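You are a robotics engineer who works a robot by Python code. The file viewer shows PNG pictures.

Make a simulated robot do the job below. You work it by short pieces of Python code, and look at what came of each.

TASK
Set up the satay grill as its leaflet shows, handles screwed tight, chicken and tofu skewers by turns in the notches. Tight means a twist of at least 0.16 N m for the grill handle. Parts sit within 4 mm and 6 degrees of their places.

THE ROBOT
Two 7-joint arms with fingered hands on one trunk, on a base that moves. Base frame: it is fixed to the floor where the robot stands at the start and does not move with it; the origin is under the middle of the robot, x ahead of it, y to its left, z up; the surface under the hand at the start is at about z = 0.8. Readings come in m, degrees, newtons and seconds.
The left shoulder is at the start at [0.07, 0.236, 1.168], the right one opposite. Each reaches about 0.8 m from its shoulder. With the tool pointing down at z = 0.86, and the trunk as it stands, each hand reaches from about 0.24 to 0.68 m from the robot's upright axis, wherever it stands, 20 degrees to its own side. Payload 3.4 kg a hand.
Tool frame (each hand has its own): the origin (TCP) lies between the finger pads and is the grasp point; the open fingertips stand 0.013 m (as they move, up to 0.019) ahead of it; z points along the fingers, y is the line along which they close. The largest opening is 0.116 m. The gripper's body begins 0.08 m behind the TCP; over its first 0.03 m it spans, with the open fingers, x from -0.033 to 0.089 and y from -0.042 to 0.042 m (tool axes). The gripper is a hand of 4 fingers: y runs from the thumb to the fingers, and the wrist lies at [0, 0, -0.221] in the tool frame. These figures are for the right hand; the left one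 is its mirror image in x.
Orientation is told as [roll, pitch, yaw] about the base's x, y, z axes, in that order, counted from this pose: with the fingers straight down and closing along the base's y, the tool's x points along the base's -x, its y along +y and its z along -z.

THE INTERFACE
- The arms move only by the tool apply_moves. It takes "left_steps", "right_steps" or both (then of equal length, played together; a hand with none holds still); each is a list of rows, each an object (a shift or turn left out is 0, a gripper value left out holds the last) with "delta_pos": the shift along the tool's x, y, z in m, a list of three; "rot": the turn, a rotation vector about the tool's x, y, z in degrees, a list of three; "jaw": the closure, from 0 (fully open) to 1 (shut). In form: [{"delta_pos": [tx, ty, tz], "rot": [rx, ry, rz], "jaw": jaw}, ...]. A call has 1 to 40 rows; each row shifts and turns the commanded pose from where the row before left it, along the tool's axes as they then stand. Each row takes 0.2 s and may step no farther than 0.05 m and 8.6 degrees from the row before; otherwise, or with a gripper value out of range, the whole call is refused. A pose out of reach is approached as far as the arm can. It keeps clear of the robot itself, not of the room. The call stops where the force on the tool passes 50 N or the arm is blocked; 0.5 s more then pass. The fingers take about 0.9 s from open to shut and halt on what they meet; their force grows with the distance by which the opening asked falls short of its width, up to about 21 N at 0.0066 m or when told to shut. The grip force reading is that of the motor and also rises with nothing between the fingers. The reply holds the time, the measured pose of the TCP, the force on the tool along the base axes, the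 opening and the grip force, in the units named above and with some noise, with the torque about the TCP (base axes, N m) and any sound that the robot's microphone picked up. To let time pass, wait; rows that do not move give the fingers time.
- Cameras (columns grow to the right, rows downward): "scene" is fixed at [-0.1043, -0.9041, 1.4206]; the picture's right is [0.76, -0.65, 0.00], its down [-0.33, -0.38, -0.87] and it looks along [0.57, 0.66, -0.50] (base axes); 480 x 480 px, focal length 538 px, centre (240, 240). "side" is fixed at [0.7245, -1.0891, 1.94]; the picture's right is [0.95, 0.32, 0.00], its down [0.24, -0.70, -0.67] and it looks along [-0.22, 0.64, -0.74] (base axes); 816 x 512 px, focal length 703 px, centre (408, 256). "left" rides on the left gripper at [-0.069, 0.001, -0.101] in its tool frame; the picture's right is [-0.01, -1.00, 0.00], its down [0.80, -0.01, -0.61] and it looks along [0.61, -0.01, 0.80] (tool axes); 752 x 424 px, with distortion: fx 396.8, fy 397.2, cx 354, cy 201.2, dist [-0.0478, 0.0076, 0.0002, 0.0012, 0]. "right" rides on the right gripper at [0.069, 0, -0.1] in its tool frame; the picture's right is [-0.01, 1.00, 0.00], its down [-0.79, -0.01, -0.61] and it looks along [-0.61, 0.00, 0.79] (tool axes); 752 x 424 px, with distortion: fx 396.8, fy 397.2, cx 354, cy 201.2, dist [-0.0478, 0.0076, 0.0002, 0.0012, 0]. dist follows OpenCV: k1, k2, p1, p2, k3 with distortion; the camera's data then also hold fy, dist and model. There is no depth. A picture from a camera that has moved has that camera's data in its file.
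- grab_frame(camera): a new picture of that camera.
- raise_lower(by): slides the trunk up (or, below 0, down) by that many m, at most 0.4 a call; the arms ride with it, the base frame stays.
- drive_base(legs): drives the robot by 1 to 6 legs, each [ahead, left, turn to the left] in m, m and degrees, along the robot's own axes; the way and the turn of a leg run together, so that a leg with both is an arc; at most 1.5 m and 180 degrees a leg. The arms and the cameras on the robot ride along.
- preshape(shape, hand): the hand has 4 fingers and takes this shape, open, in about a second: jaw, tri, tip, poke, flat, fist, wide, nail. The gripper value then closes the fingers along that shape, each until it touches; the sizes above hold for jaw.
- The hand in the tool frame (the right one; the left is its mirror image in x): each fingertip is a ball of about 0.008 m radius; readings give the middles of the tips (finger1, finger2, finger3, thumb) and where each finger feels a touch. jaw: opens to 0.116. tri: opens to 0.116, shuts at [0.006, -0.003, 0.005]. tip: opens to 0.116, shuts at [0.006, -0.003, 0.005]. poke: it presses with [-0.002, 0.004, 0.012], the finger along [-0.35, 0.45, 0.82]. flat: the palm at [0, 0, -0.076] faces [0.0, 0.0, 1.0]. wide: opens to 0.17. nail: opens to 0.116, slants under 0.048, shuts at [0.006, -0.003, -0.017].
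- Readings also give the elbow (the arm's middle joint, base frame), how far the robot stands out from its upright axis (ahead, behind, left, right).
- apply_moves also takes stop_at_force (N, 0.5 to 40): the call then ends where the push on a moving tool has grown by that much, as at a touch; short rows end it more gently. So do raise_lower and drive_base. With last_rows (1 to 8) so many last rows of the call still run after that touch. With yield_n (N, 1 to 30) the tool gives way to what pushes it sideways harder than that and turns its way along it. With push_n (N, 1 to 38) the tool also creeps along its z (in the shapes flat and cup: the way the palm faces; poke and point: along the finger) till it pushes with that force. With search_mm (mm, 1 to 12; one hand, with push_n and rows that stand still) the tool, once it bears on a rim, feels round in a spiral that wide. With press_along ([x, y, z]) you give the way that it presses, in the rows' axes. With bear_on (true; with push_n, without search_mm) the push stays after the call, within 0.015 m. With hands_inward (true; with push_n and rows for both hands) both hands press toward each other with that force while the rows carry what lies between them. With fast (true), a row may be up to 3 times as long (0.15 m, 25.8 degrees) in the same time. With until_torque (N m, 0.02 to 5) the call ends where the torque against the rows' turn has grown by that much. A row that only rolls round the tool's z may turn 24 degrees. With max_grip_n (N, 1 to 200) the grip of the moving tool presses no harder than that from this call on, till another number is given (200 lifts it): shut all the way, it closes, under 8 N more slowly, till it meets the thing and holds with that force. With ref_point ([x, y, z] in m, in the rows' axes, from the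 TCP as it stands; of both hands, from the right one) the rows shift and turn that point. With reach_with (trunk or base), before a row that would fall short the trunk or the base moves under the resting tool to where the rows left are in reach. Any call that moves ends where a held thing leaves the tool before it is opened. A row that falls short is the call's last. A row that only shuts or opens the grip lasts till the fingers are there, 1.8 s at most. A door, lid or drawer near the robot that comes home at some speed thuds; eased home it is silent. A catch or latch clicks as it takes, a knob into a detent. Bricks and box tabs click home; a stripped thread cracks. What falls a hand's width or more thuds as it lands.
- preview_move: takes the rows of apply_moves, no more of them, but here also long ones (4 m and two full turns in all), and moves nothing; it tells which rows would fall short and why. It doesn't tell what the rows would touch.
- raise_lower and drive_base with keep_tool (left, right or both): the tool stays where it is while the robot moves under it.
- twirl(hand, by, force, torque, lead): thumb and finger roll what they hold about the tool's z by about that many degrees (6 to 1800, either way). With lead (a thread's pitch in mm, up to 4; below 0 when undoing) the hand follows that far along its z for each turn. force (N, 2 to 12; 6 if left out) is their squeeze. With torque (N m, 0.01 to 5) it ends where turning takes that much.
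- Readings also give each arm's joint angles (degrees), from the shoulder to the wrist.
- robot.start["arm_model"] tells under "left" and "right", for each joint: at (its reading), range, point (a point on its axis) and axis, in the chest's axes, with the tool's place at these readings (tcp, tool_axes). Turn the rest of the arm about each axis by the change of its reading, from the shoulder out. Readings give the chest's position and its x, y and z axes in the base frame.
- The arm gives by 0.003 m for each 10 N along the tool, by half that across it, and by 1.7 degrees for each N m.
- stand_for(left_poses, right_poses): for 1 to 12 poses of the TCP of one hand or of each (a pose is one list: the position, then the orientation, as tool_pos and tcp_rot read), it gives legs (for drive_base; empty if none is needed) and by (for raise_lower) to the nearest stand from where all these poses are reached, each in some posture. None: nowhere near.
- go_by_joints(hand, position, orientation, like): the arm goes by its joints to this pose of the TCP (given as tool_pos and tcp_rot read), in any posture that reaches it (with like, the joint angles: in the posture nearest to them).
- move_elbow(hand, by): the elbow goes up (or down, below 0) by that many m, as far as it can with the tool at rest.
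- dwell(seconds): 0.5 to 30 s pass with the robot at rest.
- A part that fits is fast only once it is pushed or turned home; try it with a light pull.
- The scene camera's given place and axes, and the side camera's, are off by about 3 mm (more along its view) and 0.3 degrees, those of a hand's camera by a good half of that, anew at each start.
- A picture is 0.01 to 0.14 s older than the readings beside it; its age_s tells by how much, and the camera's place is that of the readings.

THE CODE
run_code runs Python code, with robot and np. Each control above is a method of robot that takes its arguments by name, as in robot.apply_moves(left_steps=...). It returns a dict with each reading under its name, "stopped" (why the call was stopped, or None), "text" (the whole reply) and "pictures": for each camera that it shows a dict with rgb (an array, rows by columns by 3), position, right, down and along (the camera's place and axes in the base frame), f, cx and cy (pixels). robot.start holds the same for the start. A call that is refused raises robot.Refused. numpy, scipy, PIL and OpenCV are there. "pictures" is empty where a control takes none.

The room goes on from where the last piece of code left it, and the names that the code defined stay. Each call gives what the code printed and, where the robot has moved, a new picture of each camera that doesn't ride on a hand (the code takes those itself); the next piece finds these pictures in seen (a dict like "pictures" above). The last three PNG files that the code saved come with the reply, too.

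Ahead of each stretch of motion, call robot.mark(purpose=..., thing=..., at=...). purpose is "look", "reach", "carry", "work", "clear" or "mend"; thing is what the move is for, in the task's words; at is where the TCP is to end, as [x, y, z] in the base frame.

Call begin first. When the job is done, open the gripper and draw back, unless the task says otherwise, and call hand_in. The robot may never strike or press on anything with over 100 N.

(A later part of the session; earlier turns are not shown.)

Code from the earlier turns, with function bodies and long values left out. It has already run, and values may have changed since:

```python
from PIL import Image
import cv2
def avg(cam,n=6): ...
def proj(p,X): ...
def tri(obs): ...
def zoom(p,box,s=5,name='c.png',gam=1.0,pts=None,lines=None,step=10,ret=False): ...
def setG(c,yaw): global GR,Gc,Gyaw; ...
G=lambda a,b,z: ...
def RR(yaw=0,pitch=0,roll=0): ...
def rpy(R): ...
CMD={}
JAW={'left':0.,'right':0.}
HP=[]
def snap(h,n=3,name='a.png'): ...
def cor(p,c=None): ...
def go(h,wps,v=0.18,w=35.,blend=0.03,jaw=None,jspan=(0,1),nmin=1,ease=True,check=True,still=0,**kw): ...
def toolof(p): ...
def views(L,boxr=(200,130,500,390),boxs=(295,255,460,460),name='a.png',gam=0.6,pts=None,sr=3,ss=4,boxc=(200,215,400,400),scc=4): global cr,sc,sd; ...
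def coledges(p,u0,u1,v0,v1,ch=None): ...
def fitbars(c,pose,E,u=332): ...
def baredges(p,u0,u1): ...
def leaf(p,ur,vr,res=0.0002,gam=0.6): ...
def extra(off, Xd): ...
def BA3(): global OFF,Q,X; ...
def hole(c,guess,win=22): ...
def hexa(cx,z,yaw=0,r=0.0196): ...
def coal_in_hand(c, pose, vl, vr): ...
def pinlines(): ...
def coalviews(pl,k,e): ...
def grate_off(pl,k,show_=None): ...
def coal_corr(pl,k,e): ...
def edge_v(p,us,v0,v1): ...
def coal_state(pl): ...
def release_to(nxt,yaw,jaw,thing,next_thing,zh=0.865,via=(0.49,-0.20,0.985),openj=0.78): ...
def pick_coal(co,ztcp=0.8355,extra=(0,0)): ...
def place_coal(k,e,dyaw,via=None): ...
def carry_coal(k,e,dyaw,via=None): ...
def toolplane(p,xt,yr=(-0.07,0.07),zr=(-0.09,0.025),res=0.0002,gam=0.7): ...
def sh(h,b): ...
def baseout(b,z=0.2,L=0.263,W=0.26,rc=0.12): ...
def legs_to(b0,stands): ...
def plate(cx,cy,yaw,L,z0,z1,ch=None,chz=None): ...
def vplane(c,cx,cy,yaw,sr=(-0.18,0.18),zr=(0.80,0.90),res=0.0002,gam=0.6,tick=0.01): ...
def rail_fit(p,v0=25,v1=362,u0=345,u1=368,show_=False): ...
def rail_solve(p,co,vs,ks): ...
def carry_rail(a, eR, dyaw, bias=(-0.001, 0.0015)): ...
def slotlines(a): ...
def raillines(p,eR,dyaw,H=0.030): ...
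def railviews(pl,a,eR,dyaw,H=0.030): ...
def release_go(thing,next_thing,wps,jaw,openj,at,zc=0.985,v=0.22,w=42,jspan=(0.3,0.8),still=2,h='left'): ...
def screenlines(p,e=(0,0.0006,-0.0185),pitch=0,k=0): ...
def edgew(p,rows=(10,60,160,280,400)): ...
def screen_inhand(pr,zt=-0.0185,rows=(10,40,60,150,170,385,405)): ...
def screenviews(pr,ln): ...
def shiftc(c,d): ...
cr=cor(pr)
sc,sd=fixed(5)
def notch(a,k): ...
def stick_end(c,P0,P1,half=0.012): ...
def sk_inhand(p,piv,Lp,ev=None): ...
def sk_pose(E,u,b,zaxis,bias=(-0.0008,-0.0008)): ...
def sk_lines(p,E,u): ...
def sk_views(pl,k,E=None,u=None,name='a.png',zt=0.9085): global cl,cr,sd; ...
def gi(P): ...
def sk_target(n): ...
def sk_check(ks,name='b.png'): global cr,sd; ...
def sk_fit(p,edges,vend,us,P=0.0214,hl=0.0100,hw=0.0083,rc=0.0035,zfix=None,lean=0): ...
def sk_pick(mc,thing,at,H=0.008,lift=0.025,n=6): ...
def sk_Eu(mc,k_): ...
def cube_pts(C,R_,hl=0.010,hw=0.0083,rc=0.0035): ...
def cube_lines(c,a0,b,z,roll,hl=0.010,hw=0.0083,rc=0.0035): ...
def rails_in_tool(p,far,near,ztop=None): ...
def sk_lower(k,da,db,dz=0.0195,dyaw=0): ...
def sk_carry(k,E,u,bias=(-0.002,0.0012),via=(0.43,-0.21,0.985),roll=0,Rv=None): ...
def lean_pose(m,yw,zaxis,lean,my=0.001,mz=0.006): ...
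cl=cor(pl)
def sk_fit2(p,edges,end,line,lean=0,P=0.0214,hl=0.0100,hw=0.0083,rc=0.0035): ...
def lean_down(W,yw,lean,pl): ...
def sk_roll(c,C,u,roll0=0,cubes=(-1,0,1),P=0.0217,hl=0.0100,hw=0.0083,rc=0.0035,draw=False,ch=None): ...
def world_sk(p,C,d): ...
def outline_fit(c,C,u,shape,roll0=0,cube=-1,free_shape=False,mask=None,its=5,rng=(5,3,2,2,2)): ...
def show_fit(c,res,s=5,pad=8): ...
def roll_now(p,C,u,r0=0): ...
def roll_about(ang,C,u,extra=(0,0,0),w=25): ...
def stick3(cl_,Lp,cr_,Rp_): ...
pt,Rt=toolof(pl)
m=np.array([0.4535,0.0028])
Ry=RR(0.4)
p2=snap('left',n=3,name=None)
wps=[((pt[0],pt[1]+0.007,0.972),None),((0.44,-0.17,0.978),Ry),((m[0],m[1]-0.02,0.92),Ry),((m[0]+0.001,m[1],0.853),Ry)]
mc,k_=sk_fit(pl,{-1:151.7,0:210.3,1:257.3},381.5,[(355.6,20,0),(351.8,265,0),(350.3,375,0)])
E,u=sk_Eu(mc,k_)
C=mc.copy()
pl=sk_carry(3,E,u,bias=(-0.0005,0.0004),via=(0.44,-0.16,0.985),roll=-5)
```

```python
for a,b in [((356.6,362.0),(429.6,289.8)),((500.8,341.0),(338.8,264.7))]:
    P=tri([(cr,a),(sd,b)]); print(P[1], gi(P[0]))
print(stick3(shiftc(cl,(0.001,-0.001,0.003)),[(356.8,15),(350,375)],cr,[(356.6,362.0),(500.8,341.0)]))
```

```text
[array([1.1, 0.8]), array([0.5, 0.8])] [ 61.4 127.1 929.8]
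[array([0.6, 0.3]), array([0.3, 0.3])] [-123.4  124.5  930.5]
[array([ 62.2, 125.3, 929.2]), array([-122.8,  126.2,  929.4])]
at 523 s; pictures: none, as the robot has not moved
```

```python
pl=sk_lower(3,-0.0016,0.0003,0.023,dyaw=0)
roll_now(pl,C,u,r0=-5)
```

```text
left pos [0.4342, -0.2879, 0.9131] rot [-4.9, 0.0, -1.7] F [-0.1, -0.4, -0.3] T [-0.02, -0.03, -0.04] w 0.0144 gf 6.3
  tips [[-0.0185, 0.0137, 0.0044], [0.0193, 0.0144, 0.0034], [0.0197, -0.0149, 0.0036], [-0.0193, -0.0153, 0.0038]] q [71.4, 47.2, -75.9, 120.6, -101.0, 91.5, 1.6]
  clock 525.4 stopped stopped in row 9 (left hand): the force on the tool changed by as much as was asked; the commanded pose now lies on the row's line, as far along as the tool got {'left_touch': [[-0.0186, 0.0079, 0.0043], [0.0187, 0.0088, 0.0041], [0.0193, -0.0093, 0.0038], [-0.019, -0.0089, 0.0036]], "left joints allow a turn about the tool's z of": [170.0, -170.0], 'stopped in row 9 (left hand)': "the force on the tool changed by as much as was asked; the commanded pose now lies on the row's line, as far along as the tool got"}
  text: ["left joints allow a turn about the tool's z of: [170.0, -170.0]", "stopped in row 9 (left hand): the force on the tool changed by as much as was asked; the commanded pose now lies on the row's line, as far along as the tool got"]
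[ 0.4334 -0.2881  0.9136] [-4.9893  0.1582 -1.7987]
roll [(-4.2, 1.0, -0.1), (-4.3, 1.0, -0.5), (-5.0, 0.86, -1.0)]
at 525 s; pictures: scene, side, a.png
```

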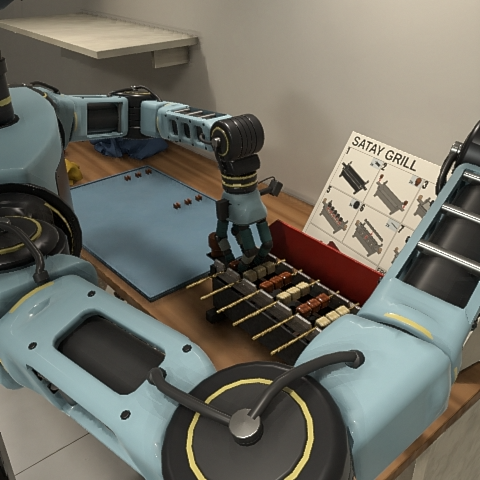

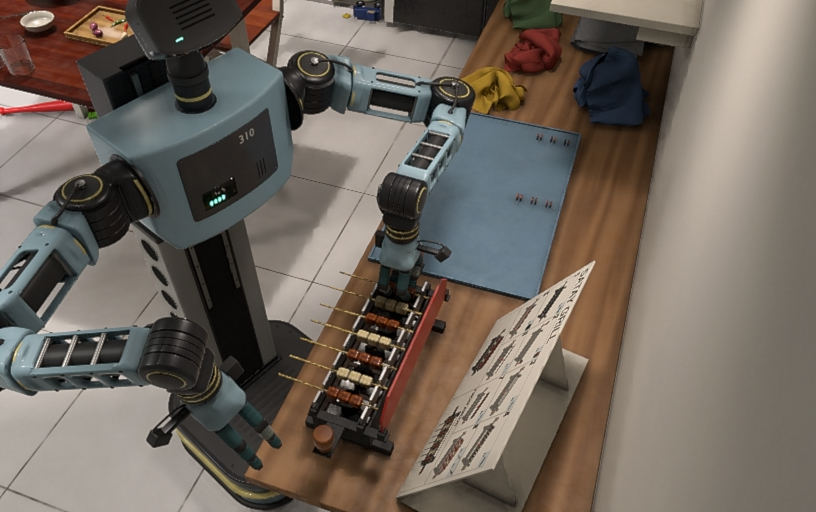

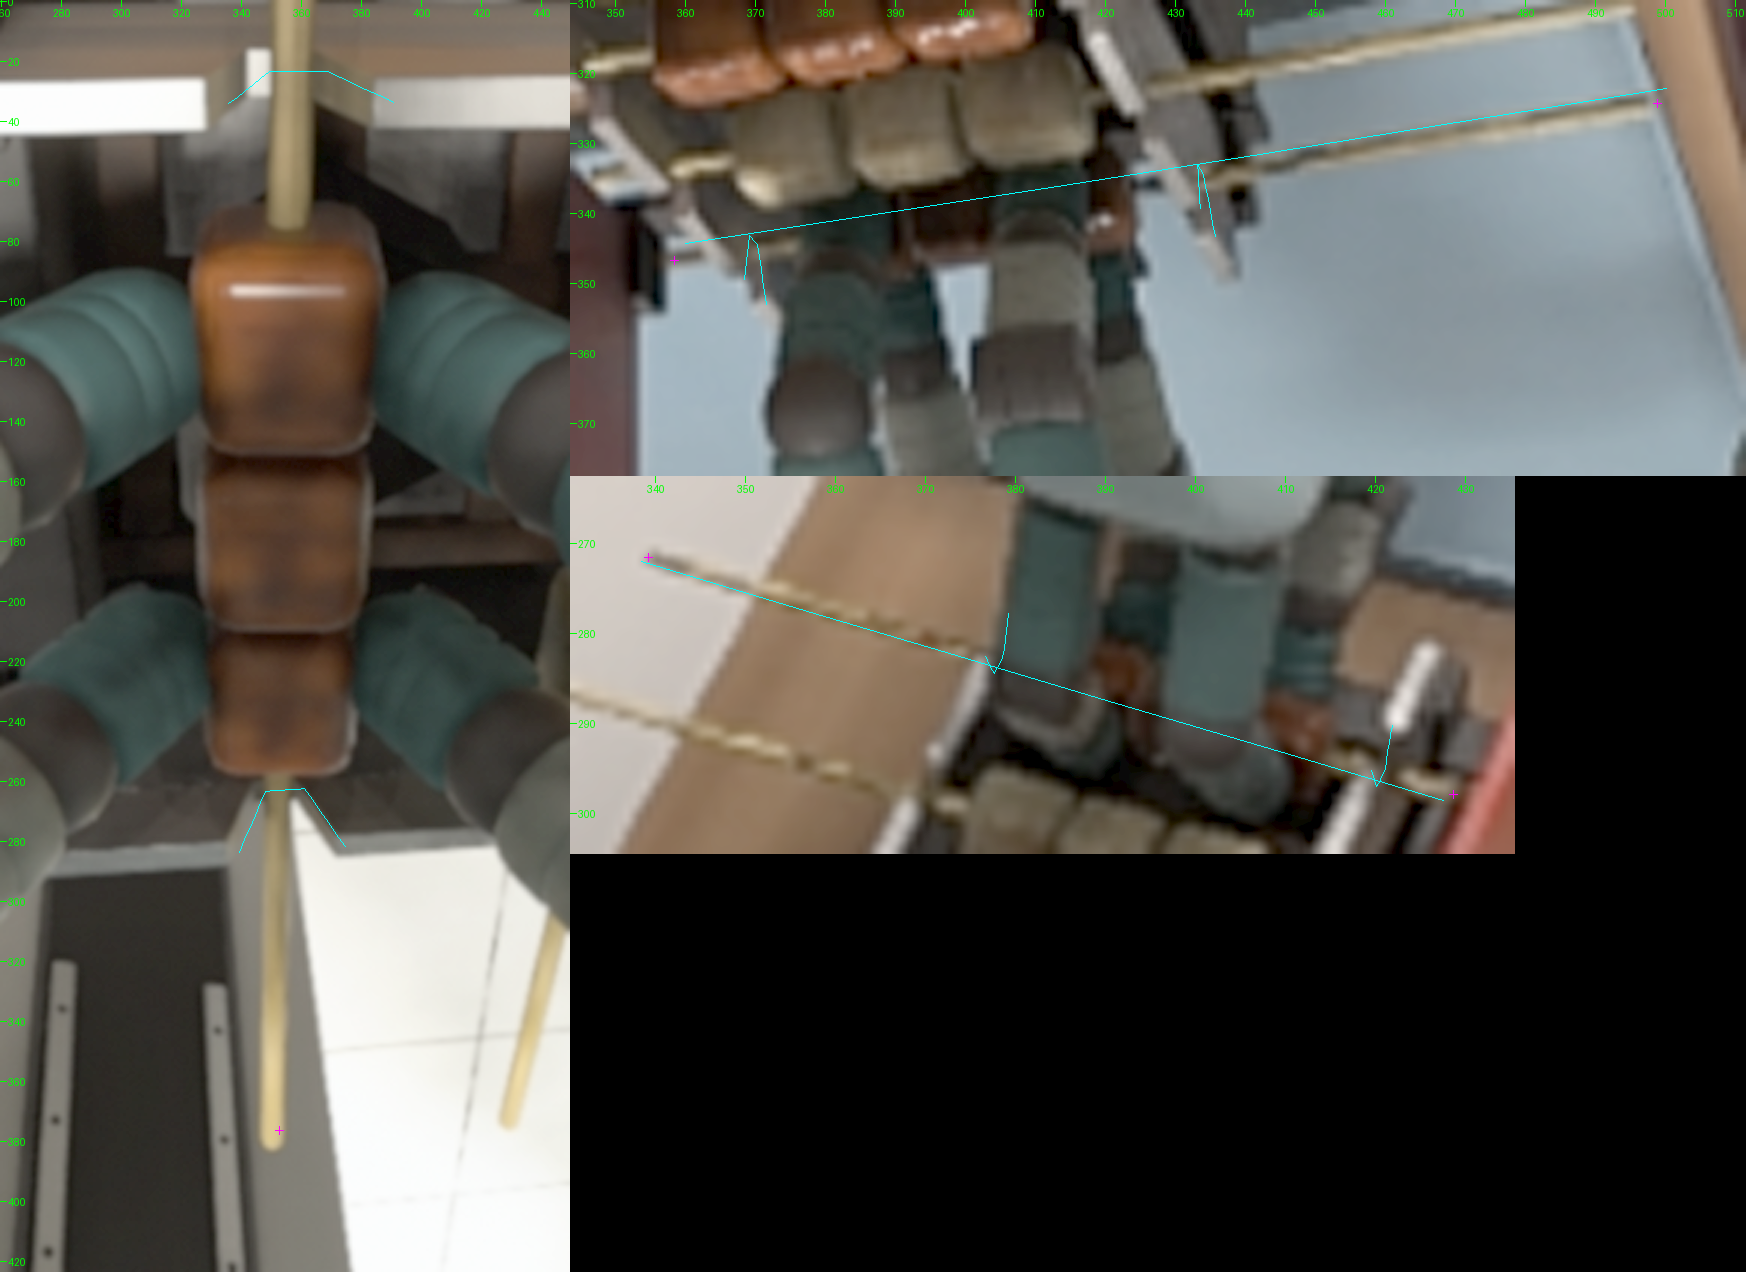

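```python
pt,Rt=toolof(pl); CMD['left']=(pt,CMD['left'][1])
robot.mark(purpose='clear',thing='chicken skewer',at=[float(pt[0]),float(pt[1])+0.005,0.97])
r=robot.apply_moves(left_steps=[{'jaw':0.815}]); JAW['left']=0.815
p2=snap('left',n=5,name=None); roll_now(p2,C,u,r0=-6); zoom(cor(p2),(260,0,560,424),3,name='a.png',gam=0.7,step=20)
```

```text
roll [(-9.1, 0.99, 0.5), (-9.1, 0.99, 0.1), (-8.7, 0.87, -0.5)]
at 527 s; pictures: scene, side, a.png
```

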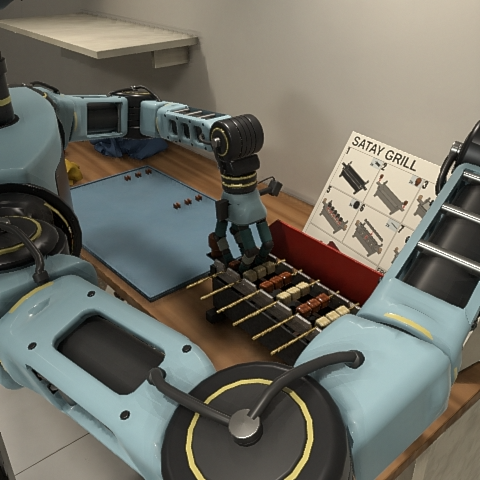

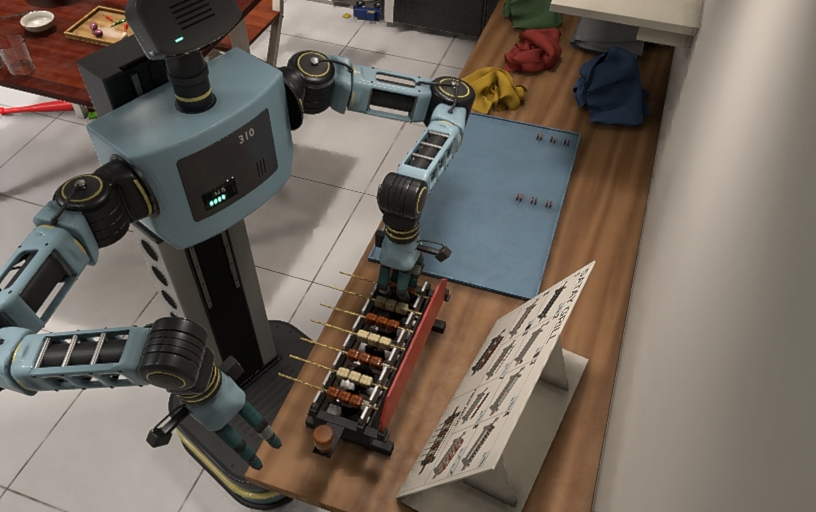

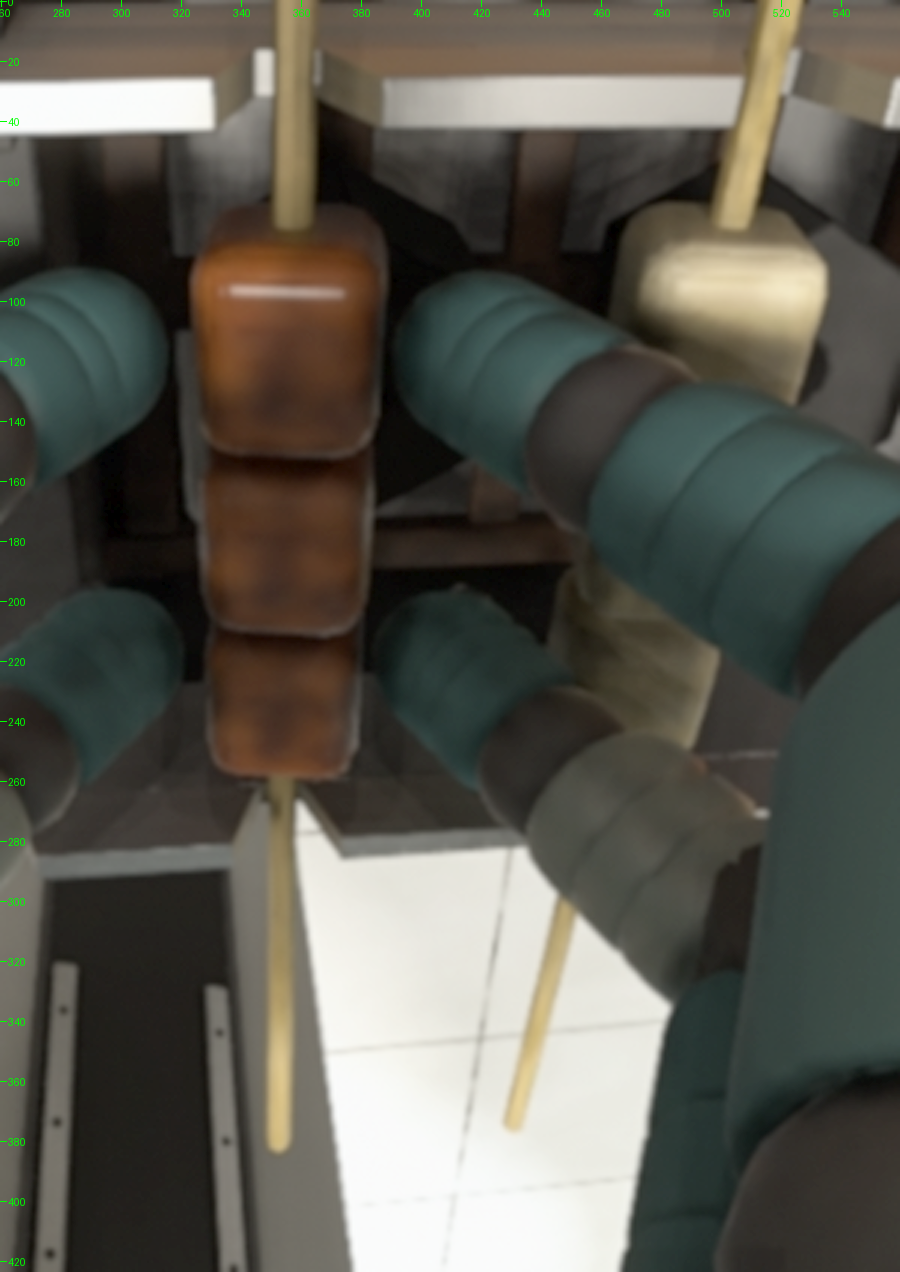

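```python
pt=CMD['left'][0]
end=(0.44,-0.285,1.075)
robot.mark(purpose='clear',thing='chicken skewer',at=list(end))
wps=[((pt[0],pt[1]+0.004,0.965),None),(end,RR(Gyaw))]
r=go('left',wps,v=0.16,w=30,blend=0.03,jaw=0.0,jspan=(0.5,1.0),still=2,max_grip_n=200)
pl=snap('left',n=5,name='a.png'); print(toolof(pl)[0])
sk_check(range(-3,4))
```

```text
left pos [0.4409, -0.2821, 1.0744] rot [-0.4, -0.1, -1.8] F [-0.5, 0.2, 0.2] T [0.03, -0.03, 0.02] w 0.1152 gf 0.1
  tips [[-0.019, 0.0657, 0.0052], [0.0188, 0.0662, 0.0048], [0.0189, -0.0663, 0.0047], [-0.0187, -0.066, 0.0047]] q [101.7, 42.6, -79.3, 111.8, -75.0, 103.4, 2.1]
  clock 529.4 stopped None {'left_mean force': [0.22, -0.07, -0.26], 'right_mean force': [-0.07, -0.07, -0.19], "left joints allow a turn about the tool's z of": [170.0, -170.0]}
  err mm [ 0.9  2.9 -0.6] deg [-0.4029 -0.0875 -0.0317]
[ 0.4401 -0.2841  1.0748]
at 529 s; pictures: scene, side, a.png, b.png
```

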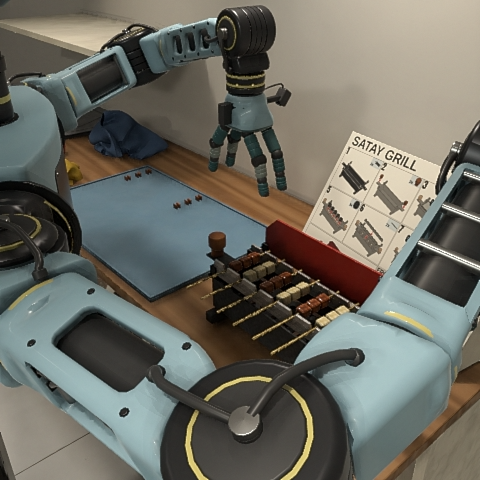

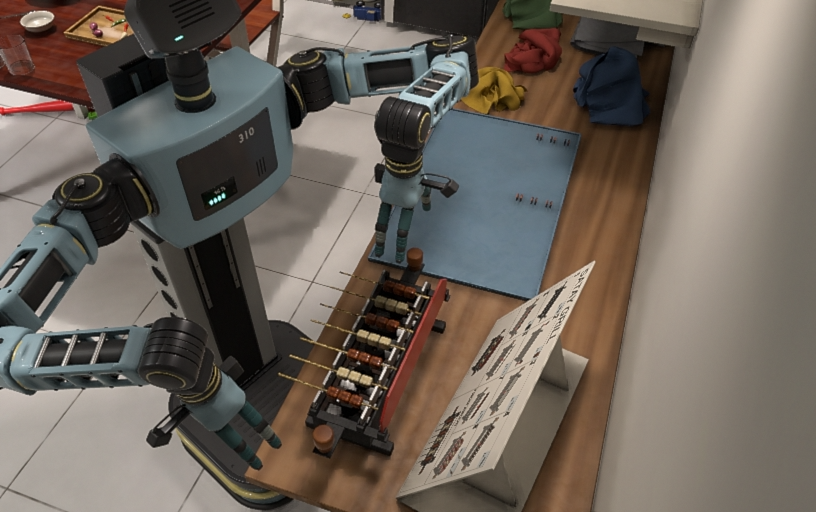

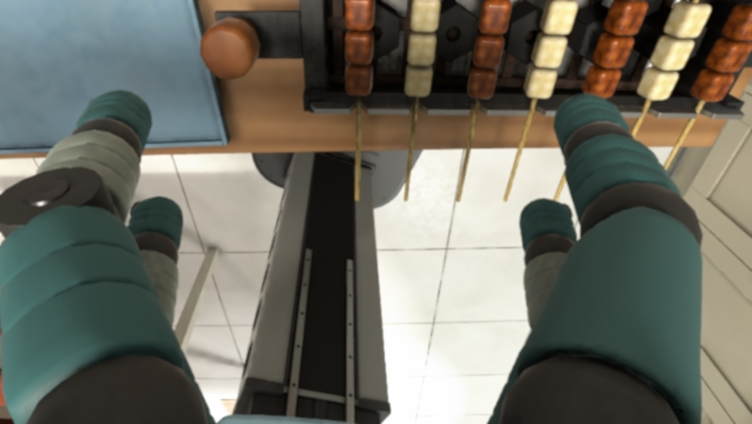

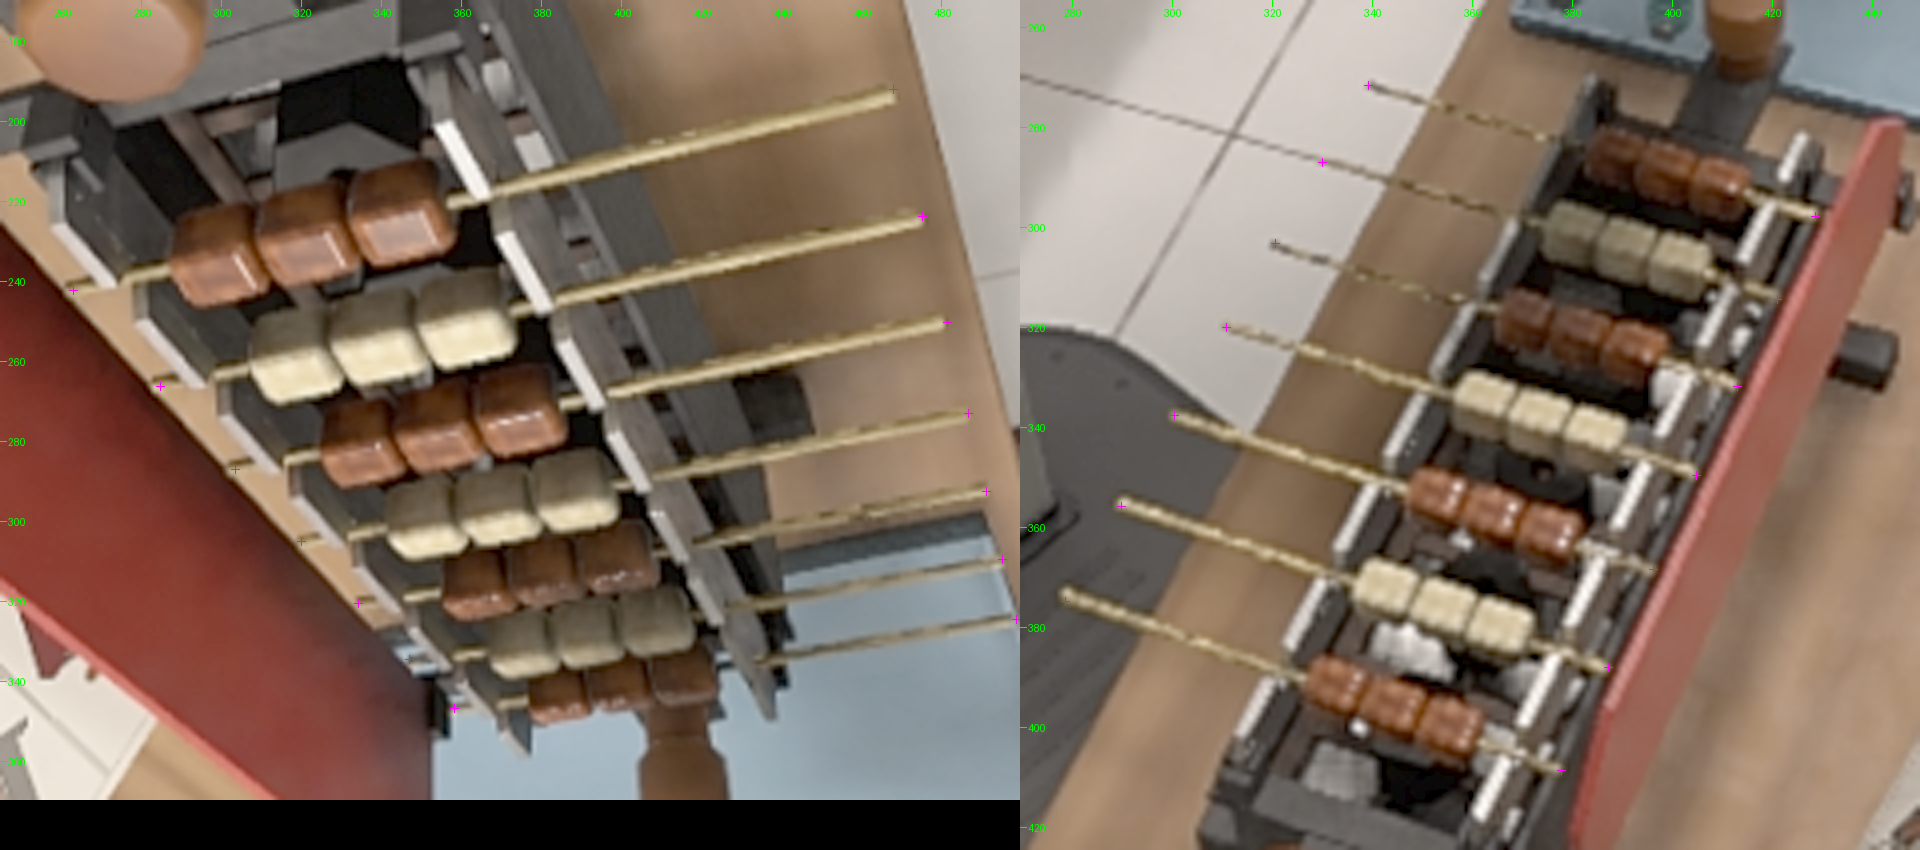

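```python
s0=robot.start['pictures']['side']['rgb']; s1=avg('side',4)['rgb']
Image.fromarray(np.vstack([cv2.resize(s0[:,250:700],None,fx=1.9,fy=1.9,interpolation=cv2.INTER_CUBIC),cv2.resize(s1[:,250:700],None,fx=1.9,fy=1.9,interpolation=cv2.INTER_CUBIC)])).save('a.png')
# stored hand pictures that show the leaflet's last panel best
Lp=np.array([0.66,-0.52,0.86]); sc_=[]
for i,p in enumerate(HP):
    v=Lp-p['position']
    if v@p['along']>0.05:
        uv=proj(p,[Lp])[0]
        if 60<uv[0]<700 and 40<uv[1]<390: sc_.append((round(float(np.linalg.norm(v)),3),i,p['hand'],uv.round()))
print(sorted(sc_,key=lambda a:a[0])[:14])
pr=snap('right',n=5,name='b.png')
```

```text
[(0.293, 114, 'left', array([696., 272.])), (0.293, 116, 'left', array([696., 272.])), (0.312, 112, 'left', array([650., 226.])), (0.393, 82, 'left', array([659., 379.])), (0.421, 99, 'left', array([687., 224.])), (0.44, 87, 'left', array([598., 287.])), (0.44, 89, 'left', array([598., 287.])), (0.518, 139, 'right', array([153., 252.])), (0.518, 141, 'right', array([153., 252.])), (0.518, 143, 'right', array([153., 252.])), (0.518, 145, 'right', array([153., 252.])), (0.519, 124, 'right', array([153., 253.])), (0.519, 131, 'right', array([153., 252.])), (0.519, 133, 'right', array([153., 252.]))]
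at 529 s; pictures: a.png, b.png
```

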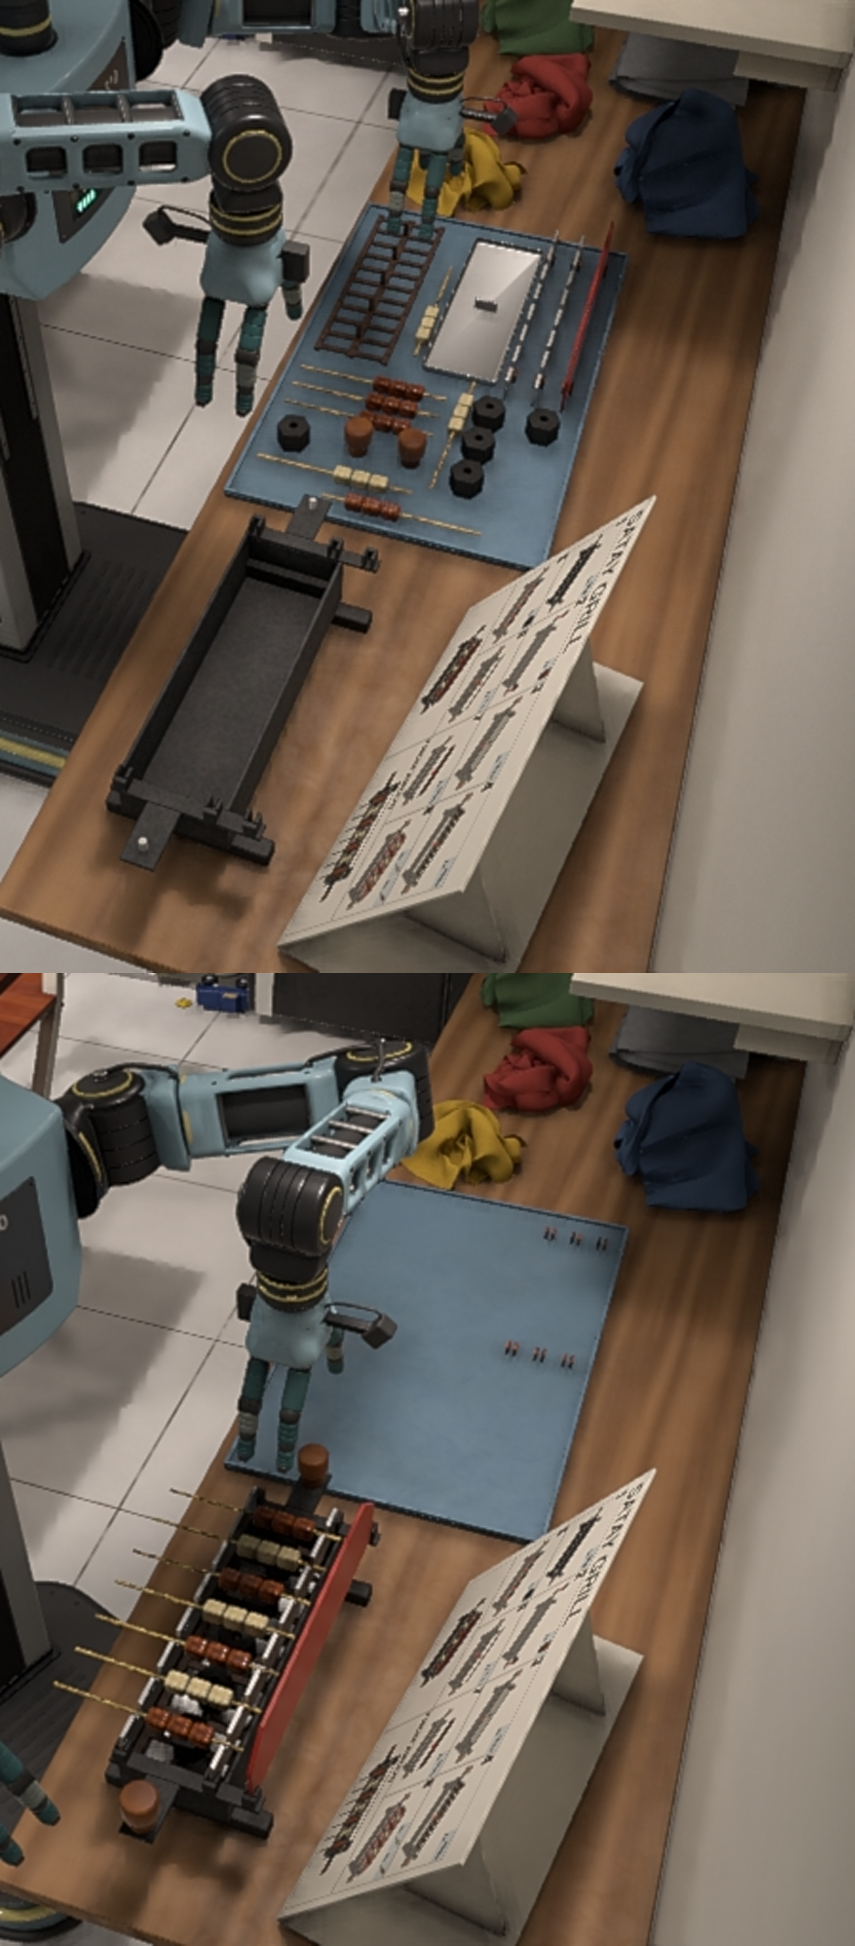

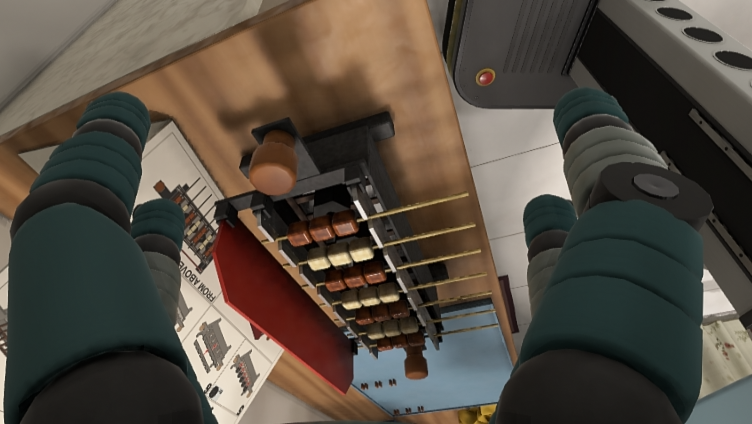

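Request:
hand_in()

```text
Handed in.
```

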